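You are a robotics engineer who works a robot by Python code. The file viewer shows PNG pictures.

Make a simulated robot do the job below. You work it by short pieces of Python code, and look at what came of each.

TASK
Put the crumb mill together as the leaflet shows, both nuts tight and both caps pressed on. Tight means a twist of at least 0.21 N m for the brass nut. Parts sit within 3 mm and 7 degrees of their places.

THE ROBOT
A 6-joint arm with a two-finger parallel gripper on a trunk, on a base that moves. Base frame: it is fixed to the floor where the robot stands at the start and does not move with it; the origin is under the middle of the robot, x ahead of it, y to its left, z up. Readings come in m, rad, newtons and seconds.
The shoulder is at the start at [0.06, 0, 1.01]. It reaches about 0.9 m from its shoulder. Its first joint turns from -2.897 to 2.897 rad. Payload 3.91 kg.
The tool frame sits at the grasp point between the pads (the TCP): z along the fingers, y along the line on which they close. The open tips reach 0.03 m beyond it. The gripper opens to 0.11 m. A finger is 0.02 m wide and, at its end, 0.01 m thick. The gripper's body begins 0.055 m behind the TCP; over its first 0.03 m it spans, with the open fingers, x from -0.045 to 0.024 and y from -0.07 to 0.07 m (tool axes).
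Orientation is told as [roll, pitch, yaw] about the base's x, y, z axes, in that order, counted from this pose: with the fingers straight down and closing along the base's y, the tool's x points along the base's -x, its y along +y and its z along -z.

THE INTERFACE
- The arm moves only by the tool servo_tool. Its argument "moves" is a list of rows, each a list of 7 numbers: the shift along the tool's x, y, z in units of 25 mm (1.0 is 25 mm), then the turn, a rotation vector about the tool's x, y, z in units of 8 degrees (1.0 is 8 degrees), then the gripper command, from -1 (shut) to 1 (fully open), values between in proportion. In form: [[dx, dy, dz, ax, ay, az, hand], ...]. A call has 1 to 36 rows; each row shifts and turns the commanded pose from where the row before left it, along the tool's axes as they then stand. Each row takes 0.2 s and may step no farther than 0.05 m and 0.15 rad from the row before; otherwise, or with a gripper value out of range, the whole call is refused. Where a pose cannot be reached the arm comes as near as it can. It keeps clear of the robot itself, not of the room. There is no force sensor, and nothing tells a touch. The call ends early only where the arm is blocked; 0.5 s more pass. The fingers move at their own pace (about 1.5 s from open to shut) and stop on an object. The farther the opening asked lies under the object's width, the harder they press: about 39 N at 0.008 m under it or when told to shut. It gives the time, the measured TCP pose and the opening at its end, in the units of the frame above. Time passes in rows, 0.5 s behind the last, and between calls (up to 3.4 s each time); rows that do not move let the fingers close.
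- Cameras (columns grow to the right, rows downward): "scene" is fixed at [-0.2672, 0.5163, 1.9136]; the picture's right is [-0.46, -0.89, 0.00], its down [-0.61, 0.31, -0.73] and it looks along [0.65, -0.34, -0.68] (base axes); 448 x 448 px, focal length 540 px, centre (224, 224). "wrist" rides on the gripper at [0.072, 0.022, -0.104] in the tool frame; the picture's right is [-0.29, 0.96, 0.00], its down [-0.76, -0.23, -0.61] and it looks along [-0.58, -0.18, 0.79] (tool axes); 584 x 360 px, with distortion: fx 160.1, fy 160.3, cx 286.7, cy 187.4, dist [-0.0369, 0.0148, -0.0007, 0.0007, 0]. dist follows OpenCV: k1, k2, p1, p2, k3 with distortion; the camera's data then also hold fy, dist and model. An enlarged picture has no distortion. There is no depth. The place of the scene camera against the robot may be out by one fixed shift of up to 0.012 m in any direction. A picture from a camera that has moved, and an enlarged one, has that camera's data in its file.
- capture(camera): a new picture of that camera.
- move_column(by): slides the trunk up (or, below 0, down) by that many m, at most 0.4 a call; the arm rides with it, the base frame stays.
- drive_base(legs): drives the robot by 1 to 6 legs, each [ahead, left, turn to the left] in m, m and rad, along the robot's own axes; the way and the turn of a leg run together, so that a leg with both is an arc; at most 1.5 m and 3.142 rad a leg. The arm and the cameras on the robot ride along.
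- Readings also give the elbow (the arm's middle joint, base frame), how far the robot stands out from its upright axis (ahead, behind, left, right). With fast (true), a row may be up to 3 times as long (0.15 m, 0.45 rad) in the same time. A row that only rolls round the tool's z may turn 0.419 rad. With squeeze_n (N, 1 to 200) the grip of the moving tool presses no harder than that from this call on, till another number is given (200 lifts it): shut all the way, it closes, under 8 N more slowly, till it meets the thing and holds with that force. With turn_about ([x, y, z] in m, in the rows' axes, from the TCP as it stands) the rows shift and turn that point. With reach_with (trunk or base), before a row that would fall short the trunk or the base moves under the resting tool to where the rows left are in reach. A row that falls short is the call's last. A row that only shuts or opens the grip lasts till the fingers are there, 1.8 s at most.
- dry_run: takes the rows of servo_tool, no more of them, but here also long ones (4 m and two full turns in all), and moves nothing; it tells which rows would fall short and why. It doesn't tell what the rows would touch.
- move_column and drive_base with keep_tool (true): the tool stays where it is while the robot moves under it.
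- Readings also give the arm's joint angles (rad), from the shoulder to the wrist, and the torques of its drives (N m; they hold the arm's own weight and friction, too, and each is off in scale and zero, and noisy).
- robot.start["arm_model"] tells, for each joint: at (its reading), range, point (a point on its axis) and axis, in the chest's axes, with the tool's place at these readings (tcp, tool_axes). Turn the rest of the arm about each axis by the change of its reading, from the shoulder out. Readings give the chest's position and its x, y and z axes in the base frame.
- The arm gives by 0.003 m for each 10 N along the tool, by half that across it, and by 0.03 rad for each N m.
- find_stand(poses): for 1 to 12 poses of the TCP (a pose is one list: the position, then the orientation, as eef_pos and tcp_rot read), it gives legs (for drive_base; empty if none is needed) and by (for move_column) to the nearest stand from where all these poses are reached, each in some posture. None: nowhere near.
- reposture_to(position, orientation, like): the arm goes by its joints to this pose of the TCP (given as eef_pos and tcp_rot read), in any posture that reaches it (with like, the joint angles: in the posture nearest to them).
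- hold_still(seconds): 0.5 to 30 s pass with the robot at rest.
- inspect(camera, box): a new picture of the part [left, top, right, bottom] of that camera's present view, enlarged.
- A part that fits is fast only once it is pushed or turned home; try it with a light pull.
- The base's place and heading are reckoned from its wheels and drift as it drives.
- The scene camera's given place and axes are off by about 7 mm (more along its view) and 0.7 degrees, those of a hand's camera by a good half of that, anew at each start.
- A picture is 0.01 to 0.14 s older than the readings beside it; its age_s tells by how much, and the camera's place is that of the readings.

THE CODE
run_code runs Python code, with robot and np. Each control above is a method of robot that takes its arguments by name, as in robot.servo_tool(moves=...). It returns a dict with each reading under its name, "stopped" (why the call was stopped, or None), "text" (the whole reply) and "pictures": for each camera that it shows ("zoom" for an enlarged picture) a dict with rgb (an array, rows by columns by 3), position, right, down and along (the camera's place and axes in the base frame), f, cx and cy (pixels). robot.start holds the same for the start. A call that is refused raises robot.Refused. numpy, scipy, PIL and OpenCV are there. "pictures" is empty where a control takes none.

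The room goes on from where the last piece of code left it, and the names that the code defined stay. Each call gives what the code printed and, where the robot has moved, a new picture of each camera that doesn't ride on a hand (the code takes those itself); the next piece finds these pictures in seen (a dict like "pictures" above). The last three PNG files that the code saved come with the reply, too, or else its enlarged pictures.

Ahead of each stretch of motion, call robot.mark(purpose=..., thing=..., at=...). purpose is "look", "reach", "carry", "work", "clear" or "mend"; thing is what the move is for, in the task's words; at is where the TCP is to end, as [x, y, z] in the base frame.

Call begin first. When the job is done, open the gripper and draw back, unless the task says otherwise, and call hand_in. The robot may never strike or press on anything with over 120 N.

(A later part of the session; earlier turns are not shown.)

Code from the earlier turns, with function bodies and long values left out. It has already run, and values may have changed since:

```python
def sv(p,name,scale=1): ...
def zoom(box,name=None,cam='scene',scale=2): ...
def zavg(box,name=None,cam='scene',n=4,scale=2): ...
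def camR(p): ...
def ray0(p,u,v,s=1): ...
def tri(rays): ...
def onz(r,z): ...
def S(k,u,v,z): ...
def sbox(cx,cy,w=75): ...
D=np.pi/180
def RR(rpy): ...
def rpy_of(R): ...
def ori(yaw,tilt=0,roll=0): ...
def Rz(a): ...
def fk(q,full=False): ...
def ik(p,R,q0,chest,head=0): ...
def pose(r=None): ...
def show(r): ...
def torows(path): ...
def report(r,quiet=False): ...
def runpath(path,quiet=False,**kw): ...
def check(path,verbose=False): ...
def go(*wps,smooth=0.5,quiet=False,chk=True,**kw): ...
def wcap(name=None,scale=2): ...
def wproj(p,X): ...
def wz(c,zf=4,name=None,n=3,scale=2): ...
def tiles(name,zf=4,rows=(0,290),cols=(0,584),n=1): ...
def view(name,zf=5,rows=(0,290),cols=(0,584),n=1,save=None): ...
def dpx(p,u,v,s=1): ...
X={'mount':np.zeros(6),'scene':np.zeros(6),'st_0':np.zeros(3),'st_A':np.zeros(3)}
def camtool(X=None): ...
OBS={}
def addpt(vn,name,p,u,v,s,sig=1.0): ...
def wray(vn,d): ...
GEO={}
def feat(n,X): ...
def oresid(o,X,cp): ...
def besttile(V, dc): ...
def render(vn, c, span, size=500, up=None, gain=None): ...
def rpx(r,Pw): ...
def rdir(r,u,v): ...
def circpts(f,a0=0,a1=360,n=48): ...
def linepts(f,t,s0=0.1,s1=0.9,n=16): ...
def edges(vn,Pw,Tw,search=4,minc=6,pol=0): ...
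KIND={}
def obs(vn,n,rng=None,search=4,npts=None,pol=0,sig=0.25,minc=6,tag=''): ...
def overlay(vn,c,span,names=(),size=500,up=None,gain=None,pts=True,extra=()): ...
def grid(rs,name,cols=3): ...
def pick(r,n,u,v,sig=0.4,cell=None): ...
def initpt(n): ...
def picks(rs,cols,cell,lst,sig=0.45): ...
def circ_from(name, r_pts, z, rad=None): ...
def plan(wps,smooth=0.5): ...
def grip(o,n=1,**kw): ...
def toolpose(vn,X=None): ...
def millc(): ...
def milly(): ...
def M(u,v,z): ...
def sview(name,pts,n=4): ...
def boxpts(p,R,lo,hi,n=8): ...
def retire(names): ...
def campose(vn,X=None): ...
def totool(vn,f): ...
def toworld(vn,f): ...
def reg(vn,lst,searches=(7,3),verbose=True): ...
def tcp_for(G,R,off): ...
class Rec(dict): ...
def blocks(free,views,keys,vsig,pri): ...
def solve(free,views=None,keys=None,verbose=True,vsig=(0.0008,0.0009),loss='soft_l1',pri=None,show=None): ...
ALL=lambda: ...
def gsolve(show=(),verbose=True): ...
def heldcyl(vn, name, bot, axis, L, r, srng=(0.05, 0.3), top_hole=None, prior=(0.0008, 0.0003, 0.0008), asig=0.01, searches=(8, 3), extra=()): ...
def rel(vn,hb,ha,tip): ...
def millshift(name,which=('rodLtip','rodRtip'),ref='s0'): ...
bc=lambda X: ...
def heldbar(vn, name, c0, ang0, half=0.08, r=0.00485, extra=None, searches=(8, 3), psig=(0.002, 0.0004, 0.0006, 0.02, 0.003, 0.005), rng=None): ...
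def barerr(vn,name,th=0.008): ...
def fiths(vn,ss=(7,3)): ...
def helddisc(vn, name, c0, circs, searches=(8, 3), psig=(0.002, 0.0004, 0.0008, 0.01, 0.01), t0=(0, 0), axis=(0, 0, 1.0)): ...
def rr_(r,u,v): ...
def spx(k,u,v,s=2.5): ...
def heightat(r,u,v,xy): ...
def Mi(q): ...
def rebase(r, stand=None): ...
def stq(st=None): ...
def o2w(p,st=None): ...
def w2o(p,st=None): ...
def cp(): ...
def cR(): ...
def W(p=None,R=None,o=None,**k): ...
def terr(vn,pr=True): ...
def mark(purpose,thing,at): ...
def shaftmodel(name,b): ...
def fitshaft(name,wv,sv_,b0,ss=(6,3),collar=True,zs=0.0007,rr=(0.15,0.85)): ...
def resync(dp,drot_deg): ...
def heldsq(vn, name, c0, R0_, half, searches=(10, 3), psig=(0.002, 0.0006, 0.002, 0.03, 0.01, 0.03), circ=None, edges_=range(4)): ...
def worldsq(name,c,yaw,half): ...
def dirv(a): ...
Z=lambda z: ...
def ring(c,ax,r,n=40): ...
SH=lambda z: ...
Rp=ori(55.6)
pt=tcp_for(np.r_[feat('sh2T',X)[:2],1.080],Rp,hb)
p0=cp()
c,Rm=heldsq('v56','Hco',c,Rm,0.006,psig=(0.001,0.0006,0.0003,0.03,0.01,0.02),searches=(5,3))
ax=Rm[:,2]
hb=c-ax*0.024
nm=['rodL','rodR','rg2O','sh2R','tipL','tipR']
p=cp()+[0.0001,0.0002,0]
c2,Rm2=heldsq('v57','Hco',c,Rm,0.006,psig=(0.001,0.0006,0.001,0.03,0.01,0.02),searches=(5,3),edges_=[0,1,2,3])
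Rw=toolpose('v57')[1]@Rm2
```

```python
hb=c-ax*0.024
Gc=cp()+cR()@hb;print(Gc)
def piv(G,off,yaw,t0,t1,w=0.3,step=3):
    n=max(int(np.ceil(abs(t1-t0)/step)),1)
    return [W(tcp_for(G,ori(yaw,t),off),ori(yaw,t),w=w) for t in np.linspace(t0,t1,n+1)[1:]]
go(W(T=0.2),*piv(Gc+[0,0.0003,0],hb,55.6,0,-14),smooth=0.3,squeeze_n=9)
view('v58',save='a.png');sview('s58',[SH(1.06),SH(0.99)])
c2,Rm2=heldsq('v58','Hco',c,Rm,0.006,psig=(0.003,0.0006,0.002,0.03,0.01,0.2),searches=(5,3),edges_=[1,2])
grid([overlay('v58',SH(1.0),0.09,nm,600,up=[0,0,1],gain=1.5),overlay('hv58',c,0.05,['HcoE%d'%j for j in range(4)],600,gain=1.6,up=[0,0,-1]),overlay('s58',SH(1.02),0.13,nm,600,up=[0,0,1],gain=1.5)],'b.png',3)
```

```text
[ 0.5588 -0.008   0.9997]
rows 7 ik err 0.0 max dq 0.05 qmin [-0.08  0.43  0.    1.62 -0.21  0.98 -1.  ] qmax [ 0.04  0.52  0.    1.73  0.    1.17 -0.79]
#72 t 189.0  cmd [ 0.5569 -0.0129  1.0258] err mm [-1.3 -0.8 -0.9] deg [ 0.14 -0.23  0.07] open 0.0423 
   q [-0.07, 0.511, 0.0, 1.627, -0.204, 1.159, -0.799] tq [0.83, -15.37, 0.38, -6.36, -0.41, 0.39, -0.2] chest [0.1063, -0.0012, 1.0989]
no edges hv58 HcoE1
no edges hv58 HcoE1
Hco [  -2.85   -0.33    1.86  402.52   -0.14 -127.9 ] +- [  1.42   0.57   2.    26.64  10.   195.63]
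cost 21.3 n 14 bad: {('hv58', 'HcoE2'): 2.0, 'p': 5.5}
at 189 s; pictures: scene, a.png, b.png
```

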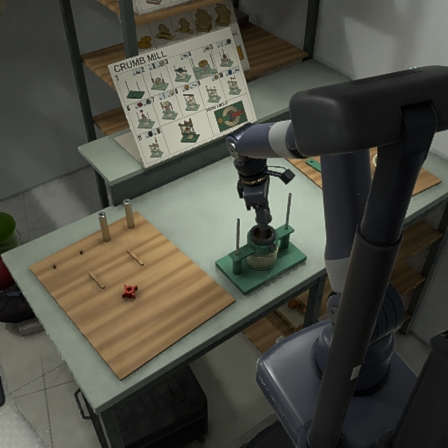

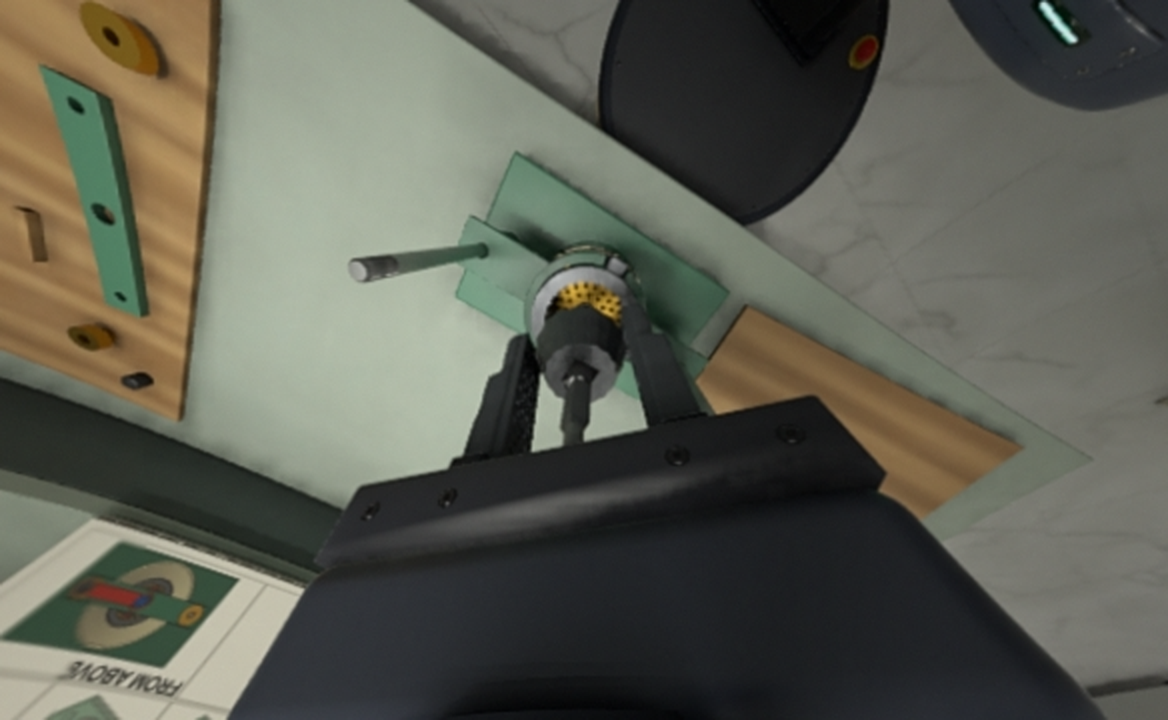

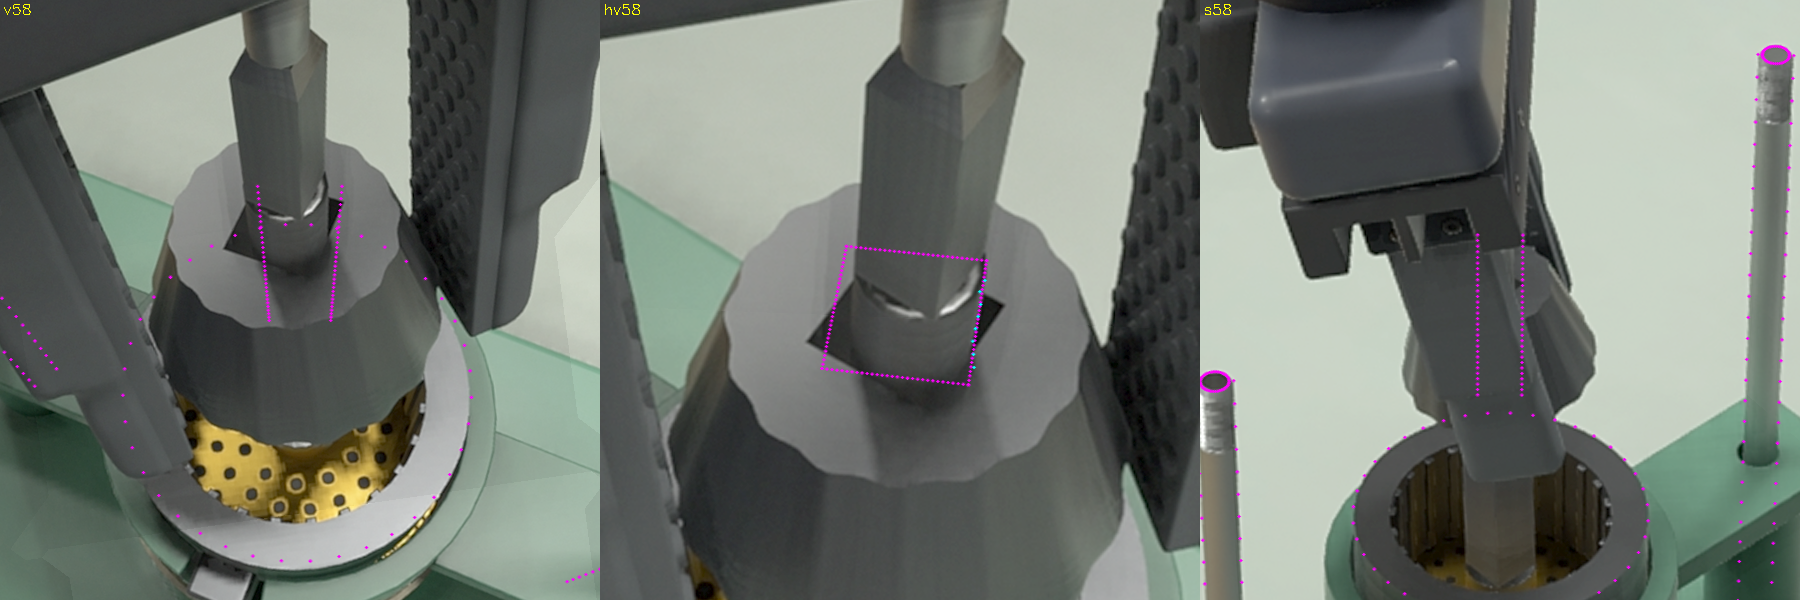

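```python
def conefit(vn,c0,t0,top=[(-110,110)],bot=[(-60,60)],searches=(14,6,3)):
    # X['Hcn']= rim centre in the tool frame + tilts
    helddisc(vn,'Hcn',c0,{'T':(0.024,0.01478,top),'B':(0.0,0.0209,bot)},searches=searches,psig=(0.002,0.0005,0.002,0.2,0.03),t0=t0)
    return X['Hcn'][:3].copy(),feat('HcnA',X)
b1,a1=conefit('v57',hb,(0,0));print(a1)
b2,a2=conefit('v58',hb,(-0.12,0));print(a2,np.arcsin(a2[0])/D)
reg('v58',[('rodR',(0.45,0.9)),('rg2O',(170,300),dict(sig=0.5)),('tipR',None,dict(npts=14,sig=0.5))],searches=(10,4))
rel('v58',b2,-a2,SH(0.998))
grid([overlay('v58',SH(1.0),0.09,nm,600,up=[0,0,1],gain=1.5),overlay('hv58',c+[0,0,0.008],0.06,['HcnT','HcnB'],600,gain=1.6,up=[0,0,-1]),overlay('s58',SH(1.0),0.08,nm,600,up=[0,0,1],gain=1.5)],'b.png',3)
```

```text
Hcn [-3.37 -0.15 24.76 10.09 -6.21] +- [0.21 0.15 0.46 6.34 5.88]
cost 29.7 n 36 bad: {('hv57', 'HcnT0'): 1.6, ('hv57', 'HcnB0'): 2.1}
[ 0.0101 -0.0062  0.9999]
Hcn [ -3.21  -0.02  24.89 -85.23  -1.84] +- [0.25 0.16 0.59 6.24 5.96]
cost 37.1 n 37 bad: {('hv58', 'HcnT0'): 1.7, ('hv58', 'HcnB0'): 2.6}
[-0.0849 -0.0018  0.9964] -4.871583890924711
vw_v58 [ 1.57  0.29 -0.72  0.12 -0.04 -0.38] +- [0.14 0.14 0.14 0.65 0.68 0.66]
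cost 10.0 n 89 bad: {}
v58 tool [ 0.5597 -0.0064  1.0253] -cmd mm [-0.13 -0.49 -0.47] deg [ 0.13 -0.27  0.1 ]
bottom-tip mm [-0.69 -0.59  2.37] axis tilt deg [4.77 7.44]
at 189 s; pictures: b.png
```

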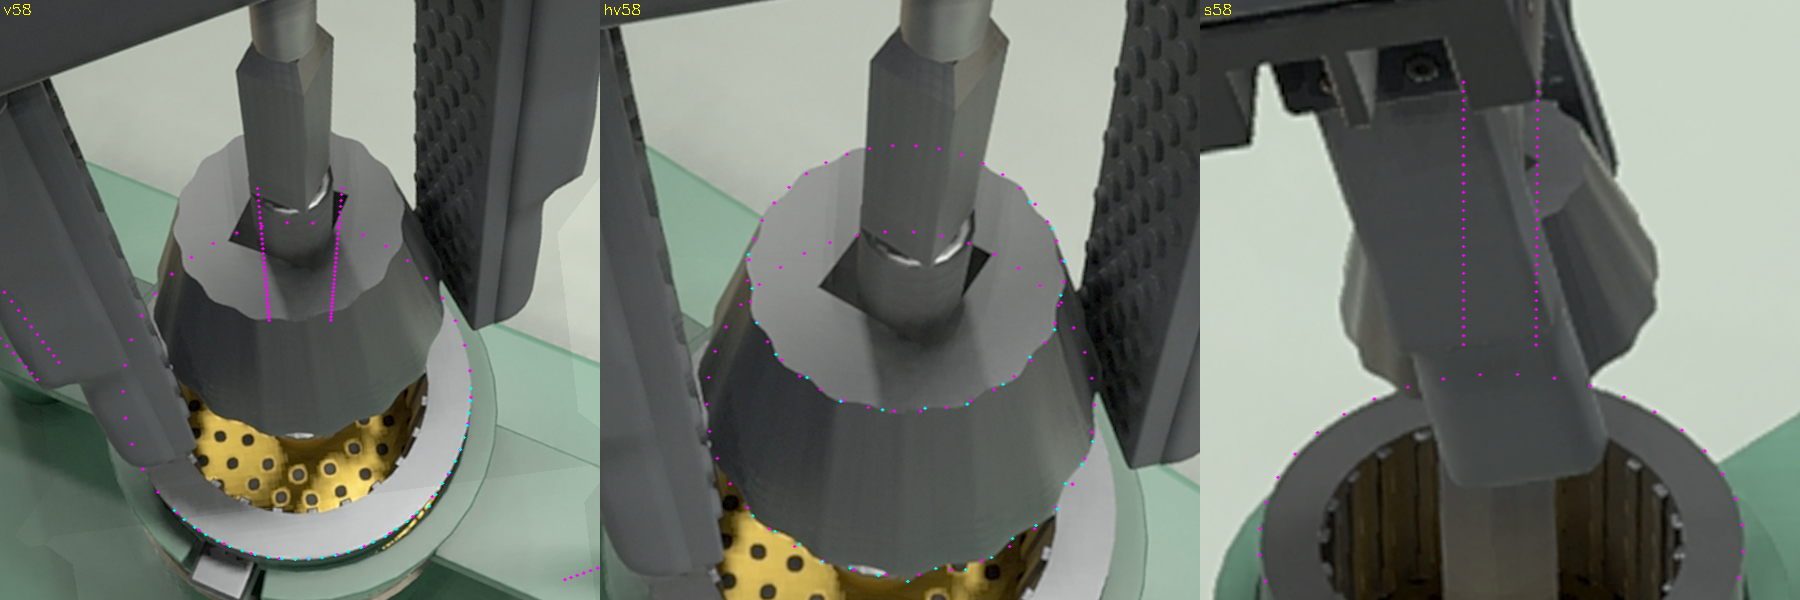

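```python
G2=Gc+[0.0003,0.0006,0]
go(*piv(G2,hb,55.6,-14,-34),*piv(G2,hb,55.6,-34,-26.5,w=0.22),smooth=0.2)
view('v59',save='a.png');sview('s59',[SH(1.06),SH(0.99)])
b2,a2=conefit('v59',hb,(-0.48,0));print(a2,np.arcsin(a2[0])/D)
reg('v59',[('rodR',(0.45,0.9)),('tipR',None,dict(npts=14,sig=0.5))],searches=(10,4))
rel('v59',b2,-a2,SH(0.998))
grid([overlay('v59',SH(1.0),0.09,nm,600,up=[0,0,1],gain=1.5),overlay('hv59',c+[0.005,0,0.008],0.06,['HcnT','HcnB'],600,gain=1.6,up=[-1,0,0]),overlay('s59',SH(1.02),0.13,nm,600,up=[0,0,1],gain=1.5)],'b.png',3)
```

```text
rows 10 ik err 0.0 max dq 0.05 qmin [-0.19  0.53  0.    1.48 -0.39  1.19 -0.77] qmax [-0.09  0.67  0.    1.61 -0.23  1.44 -0.63]
#73 t 191.4  cmd [ 0.5604 -0.008   1.0247] err mm [-0.  -0.2  0.2] deg [-0.01  0.13 -0.13] open 0.0423 
   q [-0.155, 0.614, 0.0, 1.524, -0.339, 1.349, -0.675] tq [-0.31, -17.25, 0.27, -5.94, -0.59, 0.64, -0.08] chest [0.1064, -0.0011, 1.0989]
Hcn [  -3.23   -0.26   25.16 -421.99  -19.31] +- [0.29 0.17 0.66 5.73 6.77]
cost 41.4 n 36 bad: {('hv59', 'HcnT0'): 1.9, ('hv59', 'HcnB0'): 2.8}
[-0.3887 -0.0178  0.9212] -22.87564513231009
vw_v59 [ 0.91  0.67 -0.73  1.51 -0.16 -0.3 ] +- [0.19 0.38 0.41 1.64 0.7  0.9 ]
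cost 7.5 n 57 bad: {}
v59 tool [ 0.5633 -0.0007  1.0247] -cmd mm [-0.    0.29  0.01] deg [-0.16  0.07 -0.04]
bottom-tip mm [-0.13  0.37  2.79] axis tilt deg [1.28 3.72]
at 191 s; pictures: scene, a.png, b.png
```

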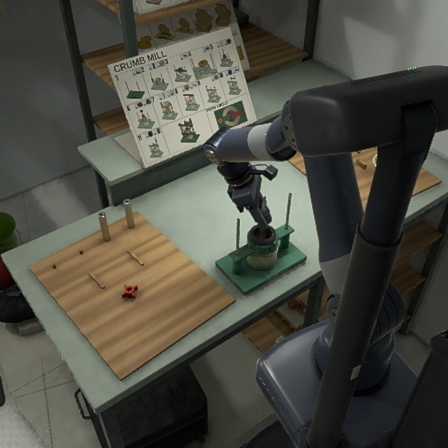

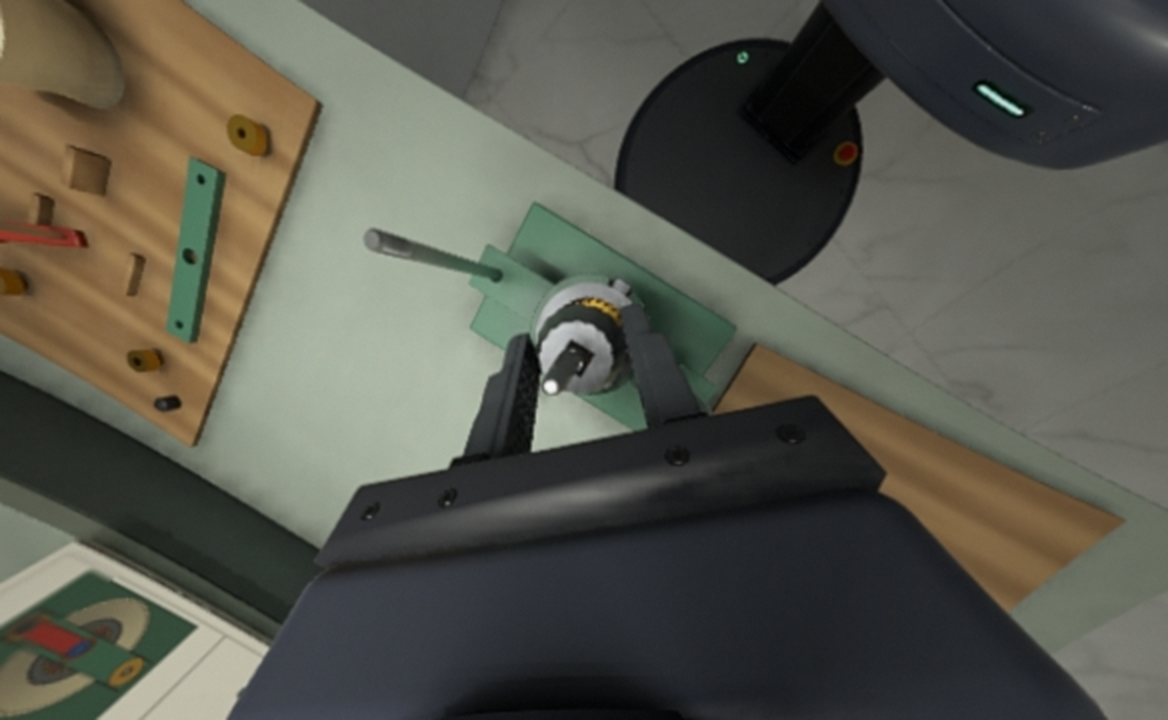

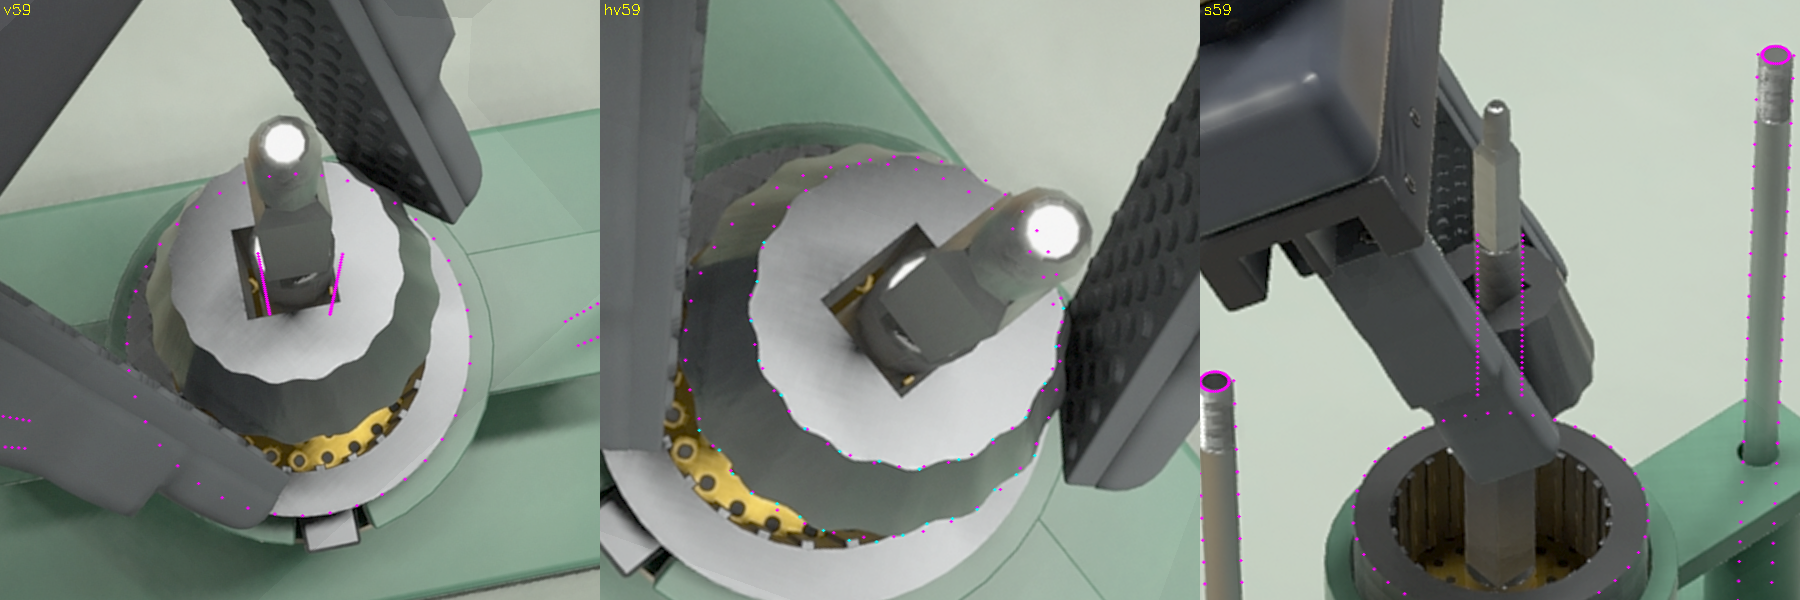

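```python
def sqpts(cn,half,yaw,n=8):
    cs=np.array([[1,1,0],[-1,1,0],[-1,-1,0],[1,-1,0],[1,1,0]])*half
    return np.concatenate([[cn+Rz(yaw*D)@(cs[j]+(cs[j+1]-cs[j])*s) for s in np.arange(n)/n] for j in range(4)])
rs=[overlay('v59',SH(1.04),0.024,[],900,up=[1,0,0],gain=1.6)]
rs+=[overlay(v,SH(0.975),0.04,[],900,up=[0,0,1],gain=1.9) for v in ['s59']]
rs+=[overlay(v,SH(1.055),0.04,[],900,up=[0,0,1],gain=1.5) for v in ['s59']]
rs+=[overlay(v,SH(0.975),0.04,[],900,up=[0,0,1],gain=1.9) for v in ['s57']]
grid(rs,'b.png',2)
```

```text
at 191 s; pictures: b.png
```

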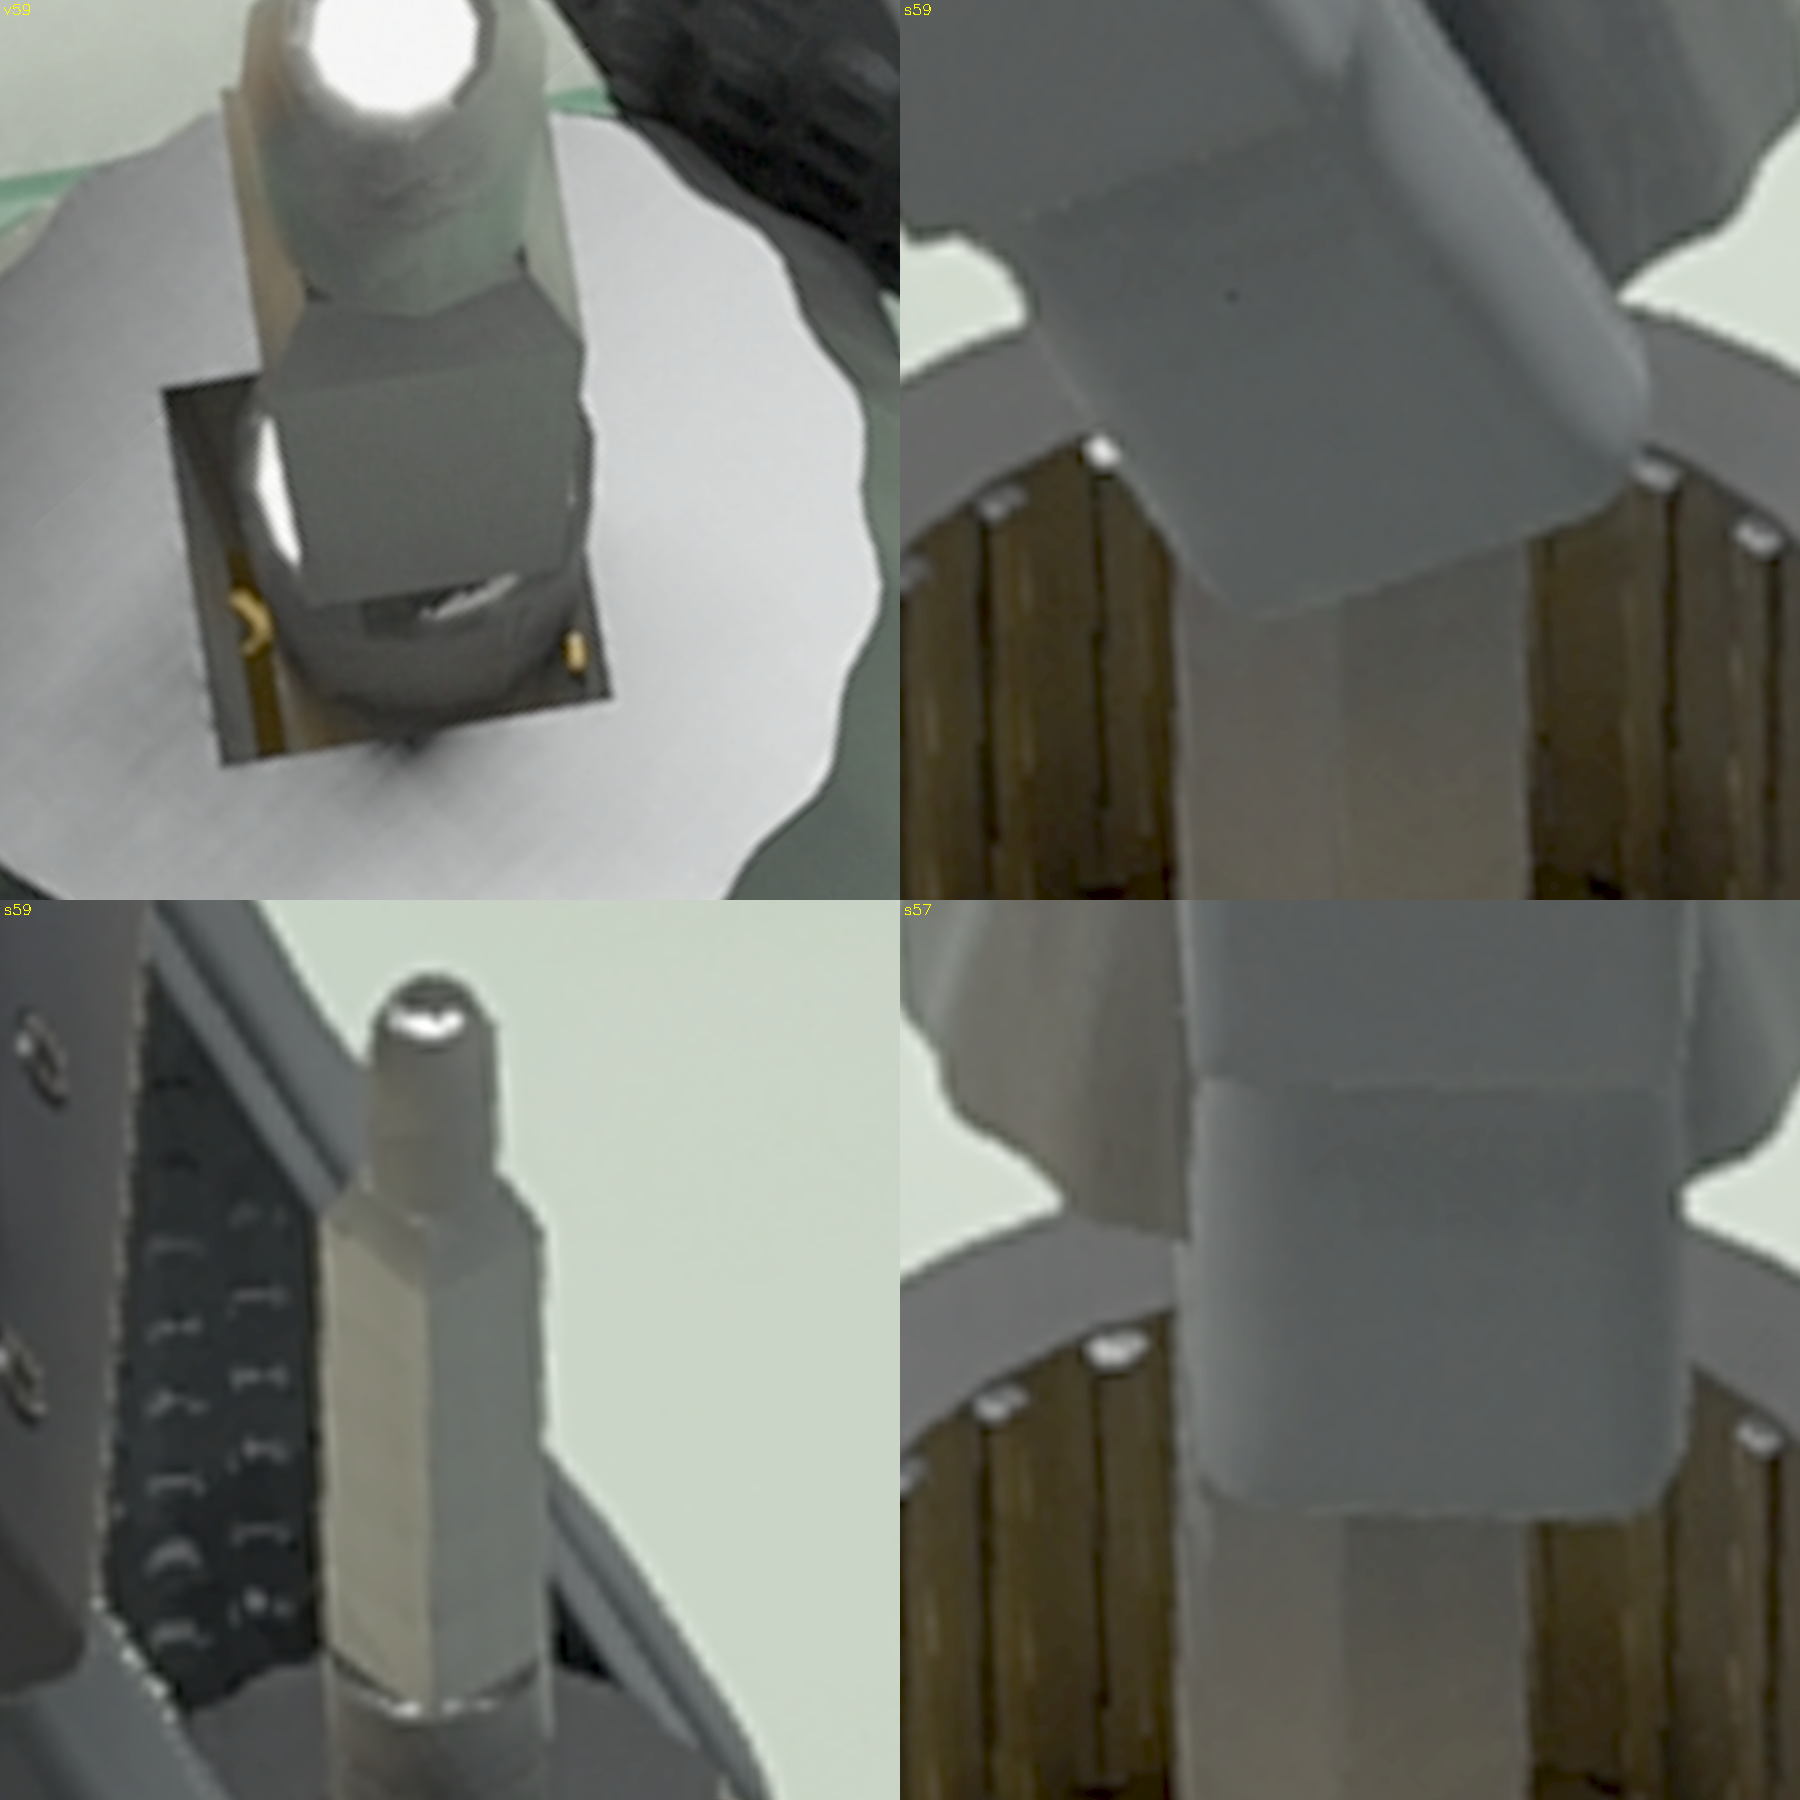

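```python
def hboxes(o):
    h=o/2
    B={'palm':([-0.024,-0.056,-0.16],[0.024,0.056,-0.055]),'back':([-0.045,-0.056,-0.16],[0.024,0.056,-0.073]),'cam':([0.062,0.002,-0.135],[0.105,0.042,-0.092])}
    for s,n in((1,'fL'),(-1,'fR')):
        a=sorted([s*h,s*(h+0.010)]);B[n]=([-0.010,a[0],0.008],[0.010,a[1],0.030])
        a=sorted([s*h,s*(h+0.016)]);B[n+'u']=([-0.010,a[0],-0.055],[0.010,a[1],0.008])
    return B
def clear(p,R,o,obst):
    out=(9,None,None)
    for on,(Pw,r) in obst.items():
        Q=(Pw-p)@R
        for bn,(lo,hi) in hboxes(o).items():
            d=np.linalg.norm(np.maximum(np.maximum(np.array(lo)-Q,Q-np.array(hi)),0),axis=1).min()-r
            if d<out[0]: out=(d,on,bn)
    return out
def pathclear(wps,obst,smooth=0.5,o=None,each=False):
    best={}
    for i,(p,R,oo) in enumerate(plan(wps,smooth)):
        for on in obst:
            d=clear(o2w(p),stq()[0]@R,o or oo,{on:obst[on]})
            if on not in best or d[0]<best[on][0]: best[on]=(d[0],d[2],i)
    print({k:(round(v[0]*1000,1),v[1],v[2]) for k,v in best.items()})
def vline(p,z0,z1,n=60): return np.c_[np.repeat([p[:2]],n,0),np.linspace(z0,z1,n)]
OB={'rodL':(vline(X['rodLtip'],0.92,1.0425),0.004),'rodR':(vline(X['rodRtip'],0.92,1.0425),0.004),'shaft':(vline(SH(1.06),0.99,1.064),0.005),'pin':(vline(SH(1.07),1.06,1.0735),0.003)}
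hb2=np.array([-0.0040,-0.0002,0.0255]);Gn=cp()+cR()@hb2;print(Gn)
Gt=np.r_[SH(0.98)[:2]+[0.0002,0.0003],0]
wp=[W(tcp_for(Gt+Z(0.997),ori(55.6,-24.8),hb2),ori(55.6,-24.8),T=0.35),W(tcp_for(Gt+Z(0.9872),ori(55.6,-24.8),hb2),v=0.025)]
for s in np.linspace(0,1,7)[1:]:
    R=ori(55.6-21*s,-24.8);wp.append(W(tcp_for(Gt+Z(0.9872-0.016*s**1.3),R,hb2),R,w=0.4))
wp.append(W(tcp_for(Gt+Z(0.9655),R,hb2),v=0.025))
pathclear(wp,OB,0.25,o=0.0425);check(plan(wp,0.25))
```

```text
[ 0.559  -0.0075  1.0001]
{'rodL': (np.float64(4.6), 'palm', 5), 'rodR': (np.float64(42.3), 'fR', 10), 'shaft': (np.float64(3.9), 'palm', 10), 'pin': (np.float64(5.9), 'palm', 4)}
rows 11 ik err 0.0 max dq 0.05 qmin [-0.15  0.61  0.    1.49 -0.33  1.3  -0.68] qmax [-0.09  0.7   0.    1.55 -0.21  1.35 -0.42]
at 191 s; pictures: none, as the robot has not moved
```

```python
mark('carry','cone burr',tcp_for(Gt+Z(0.9655),R,hb2))
go(*wp,smooth=0.25)
view('v60',save='a.png');sview('s60',[SH(1.06),SH(0.97)])
b2,a2=conefit('v60',hb,(-0.45,0));print(a2,np.arcsin(a2[0])/D)
reg('v60',[('rodR',(0.45,0.9)),('tipR',None,dict(npts=14,sig=0.5))],searches=(10,4))
rel('v60',b2,-a2,SH(0.939))
grid([overlay('v60',SH(0.97),0.09,nm,600,up=[0,0,1],gain=1.5),overlay('hv60',c+[0.005,0,0.008],0.06,['HcnT','HcnB'],600,gain=1.6,up=[-1,0,0]),overlay('s60',SH(1.0),0.14,nm,600,up=[0,0,1],gain=1.5)],'b.png',3)
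```

```text
rows 11 ik err 0.0 max dq 0.05 qmin [-0.15  0.61  0.    1.49 -0.33  1.3  -0.68] qmax [-0.09  0.7   0.    1.55 -0.21  1.35 -0.42]
#74 t 193.9  cmd [ 0.5619 -0.0107  0.9903] err mm [-0.5 -0.1 -1.7] deg [-0.12 -0.   -0.17] open 0.0423 
   q [-0.087, 0.705, 0.0, 1.487, -0.213, 1.339, -0.419] tq [-0.32, -18.21, 0.65, -5.81, -0.49, 0.53, -0.13] chest [0.1065, -0.0012, 1.0989]
Hcn [  -3.12   -0.36   24.51 -430.64  -25.61] +- [0.21 0.13 0.47 5.52 5.69]
cost 39.8 n 37 bad: {('hv60', 'HcnT0'): 2.5, ('hv60', 'HcnB0'): 2.3}
[-0.3954 -0.0235  0.9182] -23.291972270387888
vw_v60 [ 0.49  1.51 -0.15  1.22 -3.52 -0.35] +- [0.26 0.46 0.35 1.18 1.43 0.95]
cost 43.6 n 48 bad: {('v60', 'tipR'): 9.4}
v60 tool [ 0.5649 -0.0041  0.9893] -cmd mm [ 0.05 -0.43 -1.  ] deg [-0.11 -0.13 -0.05]
bottom-tip mm [-0.03 -0.56 26.77] axis tilt deg [0.34 2.07]
at 194 s; pictures: scene, a.png, b.png
```

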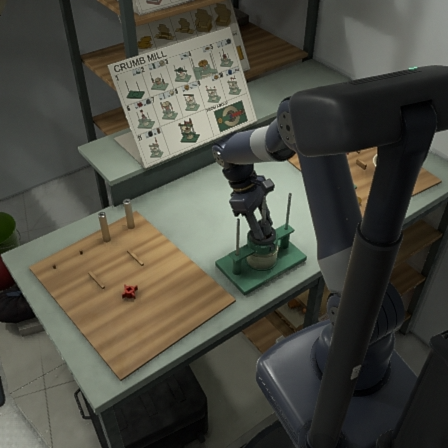

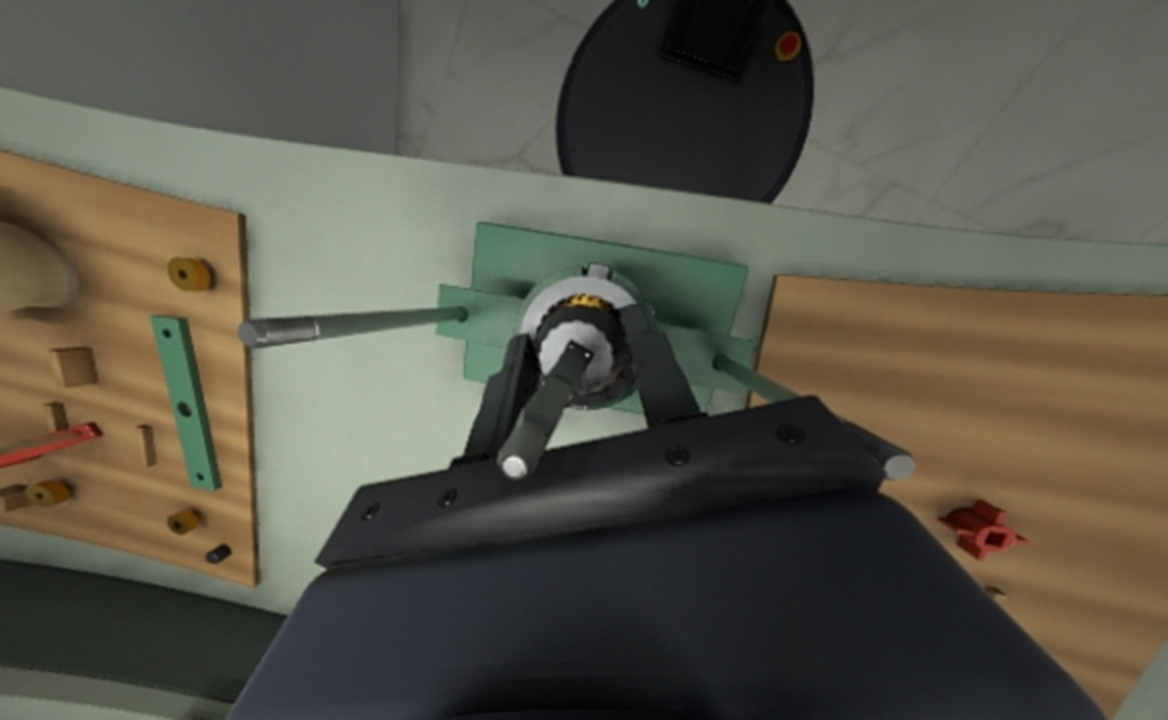

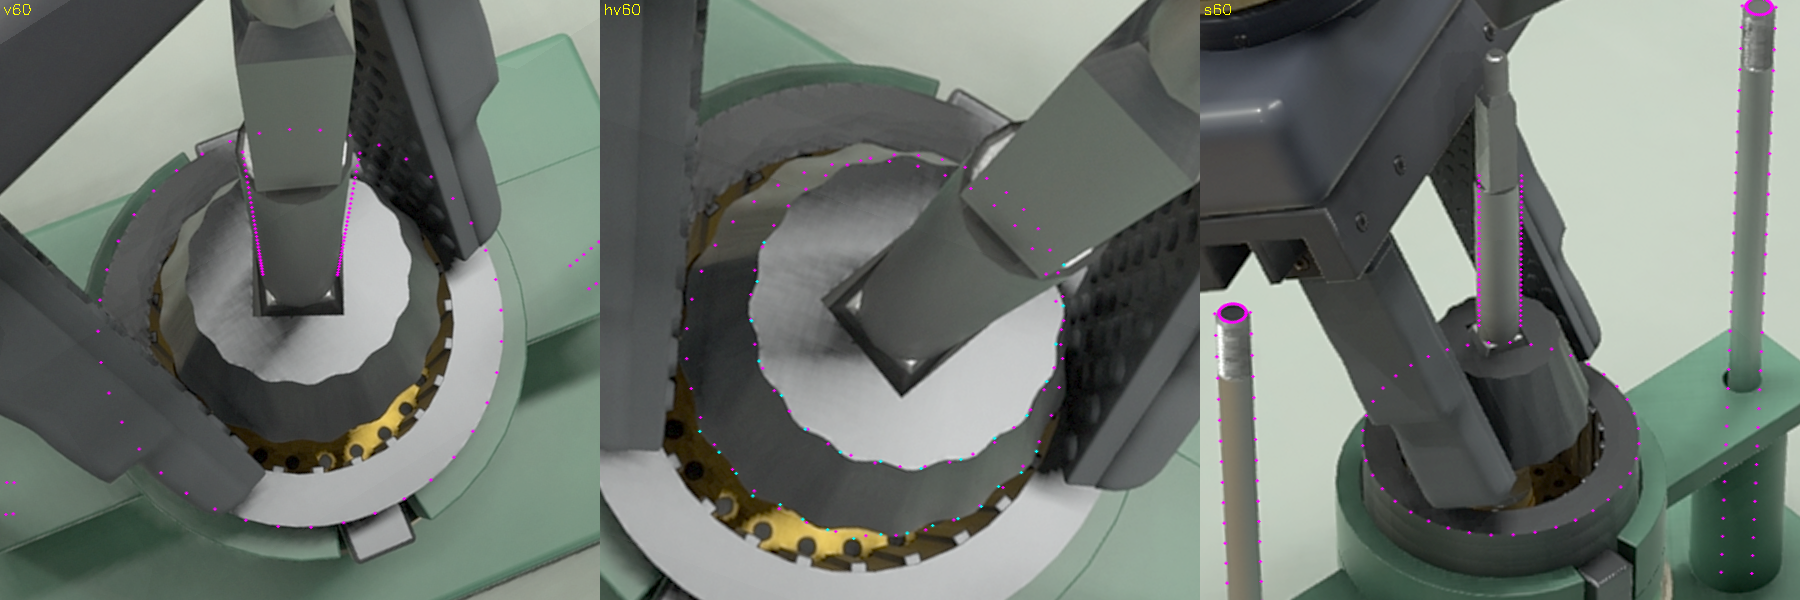

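```python
mark('clear','cone burr',cp())
grip(0.056,squeeze_n=25)
view('v61',save='a.png');sview('s61',[SH(1.06),SH(0.97)])
reg('v61',[('rodR',(0.45,0.9)),('rodL',(0.4,0.6)),('rg2O',(170,260),dict(sig=0.5))],searches=(10,4))
ex=[ring(SH(0.963),[0,0,1],0.015),sqpts(SH(0.963),0.006,-11)]
grid([overlay('v61',SH(0.96),0.07,nm,850,up=[0,0,1],gain=1.5,extra=ex),overlay('s61',SH(0.96),0.08,nm,850,up=[0,0,1],gain=1.5,extra=ex)],'b.png',2)
```

```text
#75 t 194.6  cmd [ 0.5619 -0.0107  0.9903] err mm [-0.5 -0.4 -1.6] deg [-0.12 -0.   -0.17] open 0.0564 
   q [-0.087, 0.707, 0.0, 1.485, -0.213, 1.339, -0.419] tq [-0.02, -17.48, 0.39, -5.36, -0.42, 0.44, -0.11] chest [0.1064, -0.0012, 1.099]
vw_v61 [ 0.93  1.86 -0.02  0.6  -0.65 -1.54] +- [0.12 0.2  0.51 0.96 0.79 0.55]
cost 21.2 n 102 bad: {('v61', 'rodL'): 1.8}
v61 tool [ 0.565  -0.0041  0.9895] -cmd mm [ 0.15 -0.46 -0.87] deg [-0.18  0.07 -0.11]
at 195 s; pictures: scene, a.png, b.png
```

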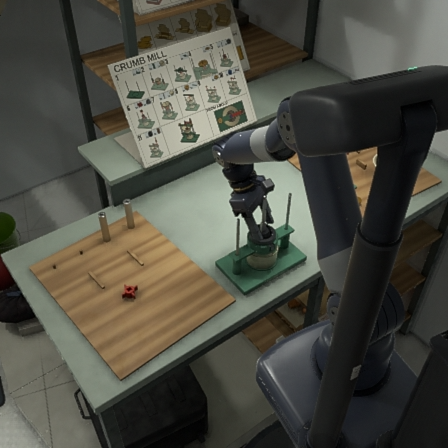

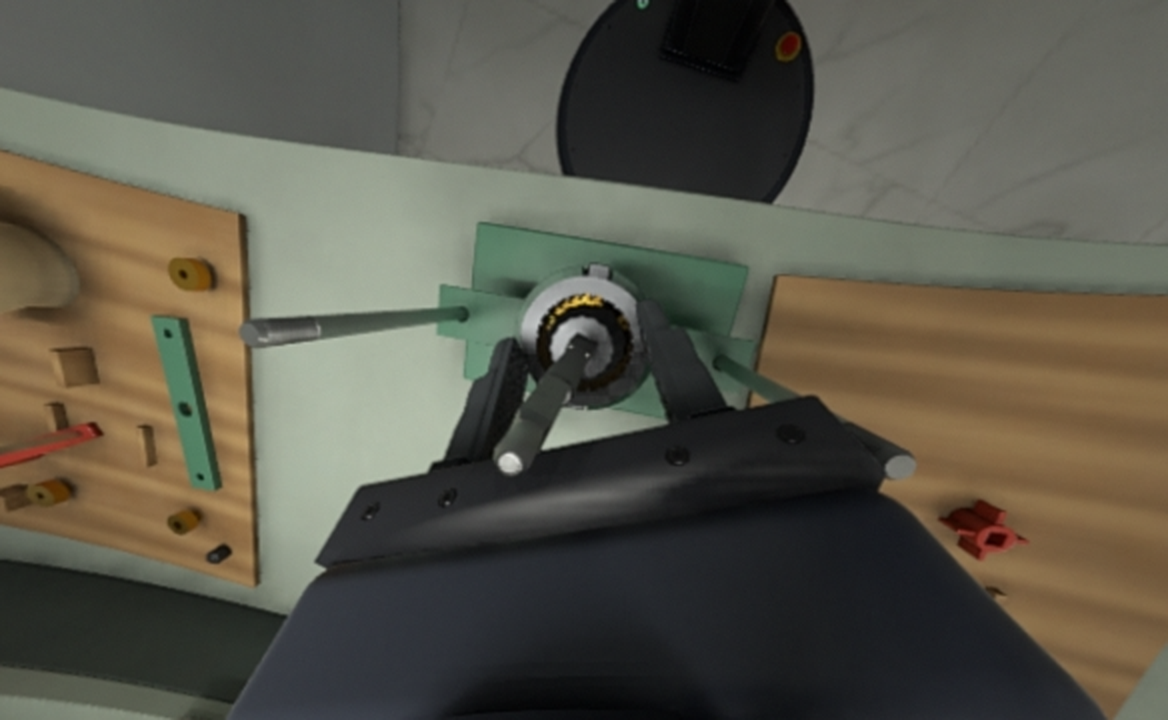

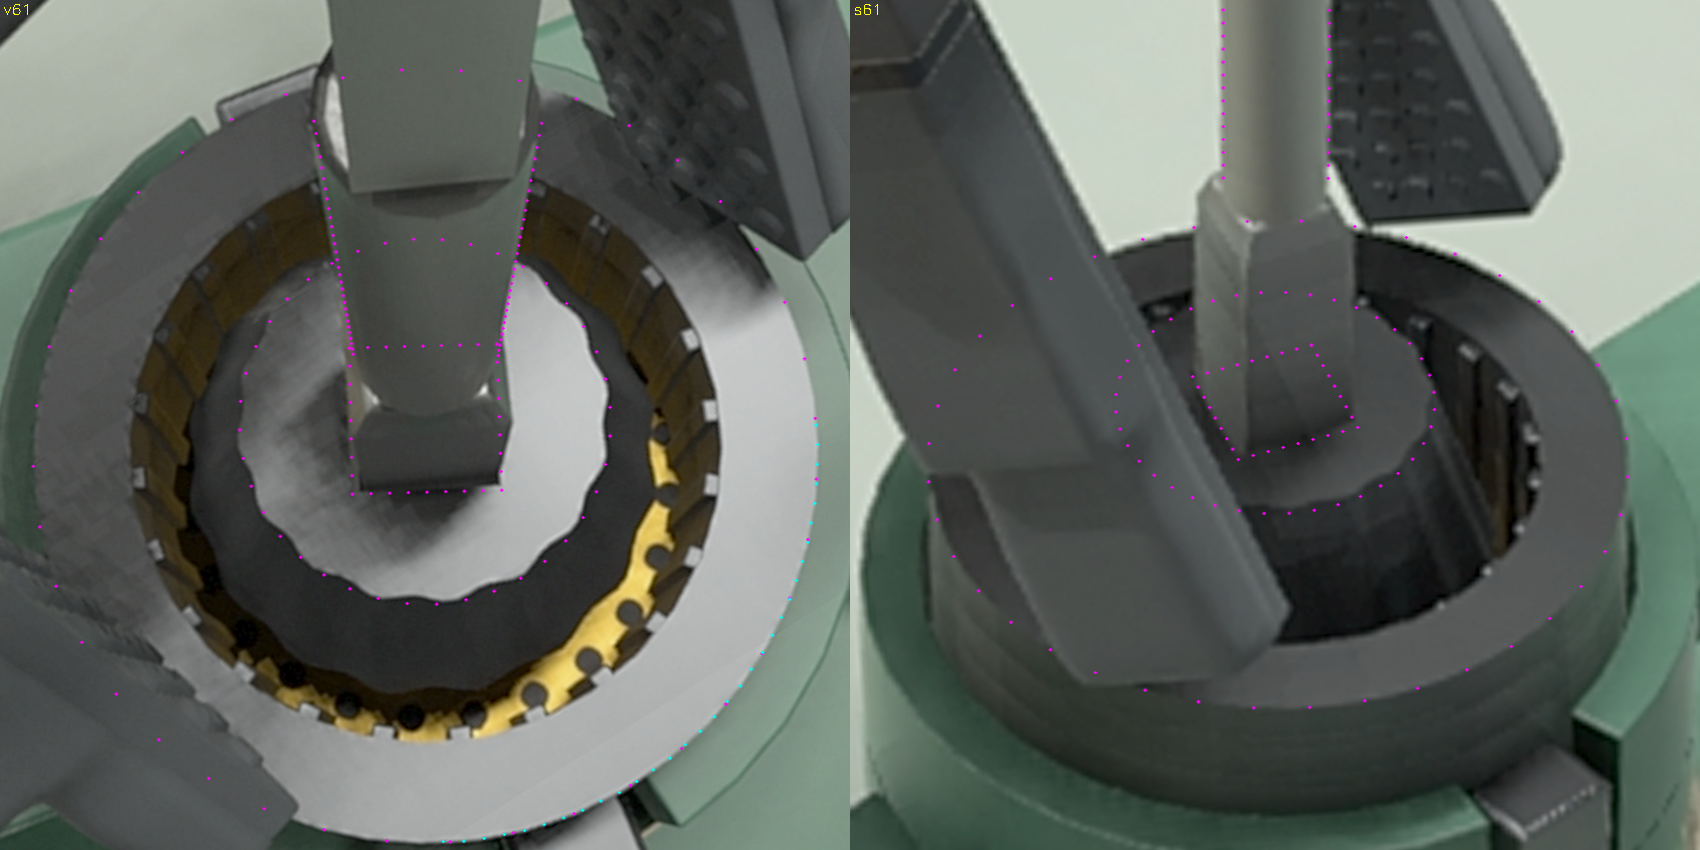

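```python
r=overlay('v61',SH(1.045),0.026,[],600,up=[1,0,0],gain=1.5)
rs=[r]+[overlay(v,X['red']-Z(0.01),0.07,[],600,gain=1.5,up=[0,0,1]) for v in ['v61','v44','v43','v23','s0']]
grid(rs,'b.png',3);print(X['red'],[k for k in GEO if 'red' in k.lower()])
```

```text
[0.6051 0.3401 0.8699] []
at 195 s; pictures: b.png
```

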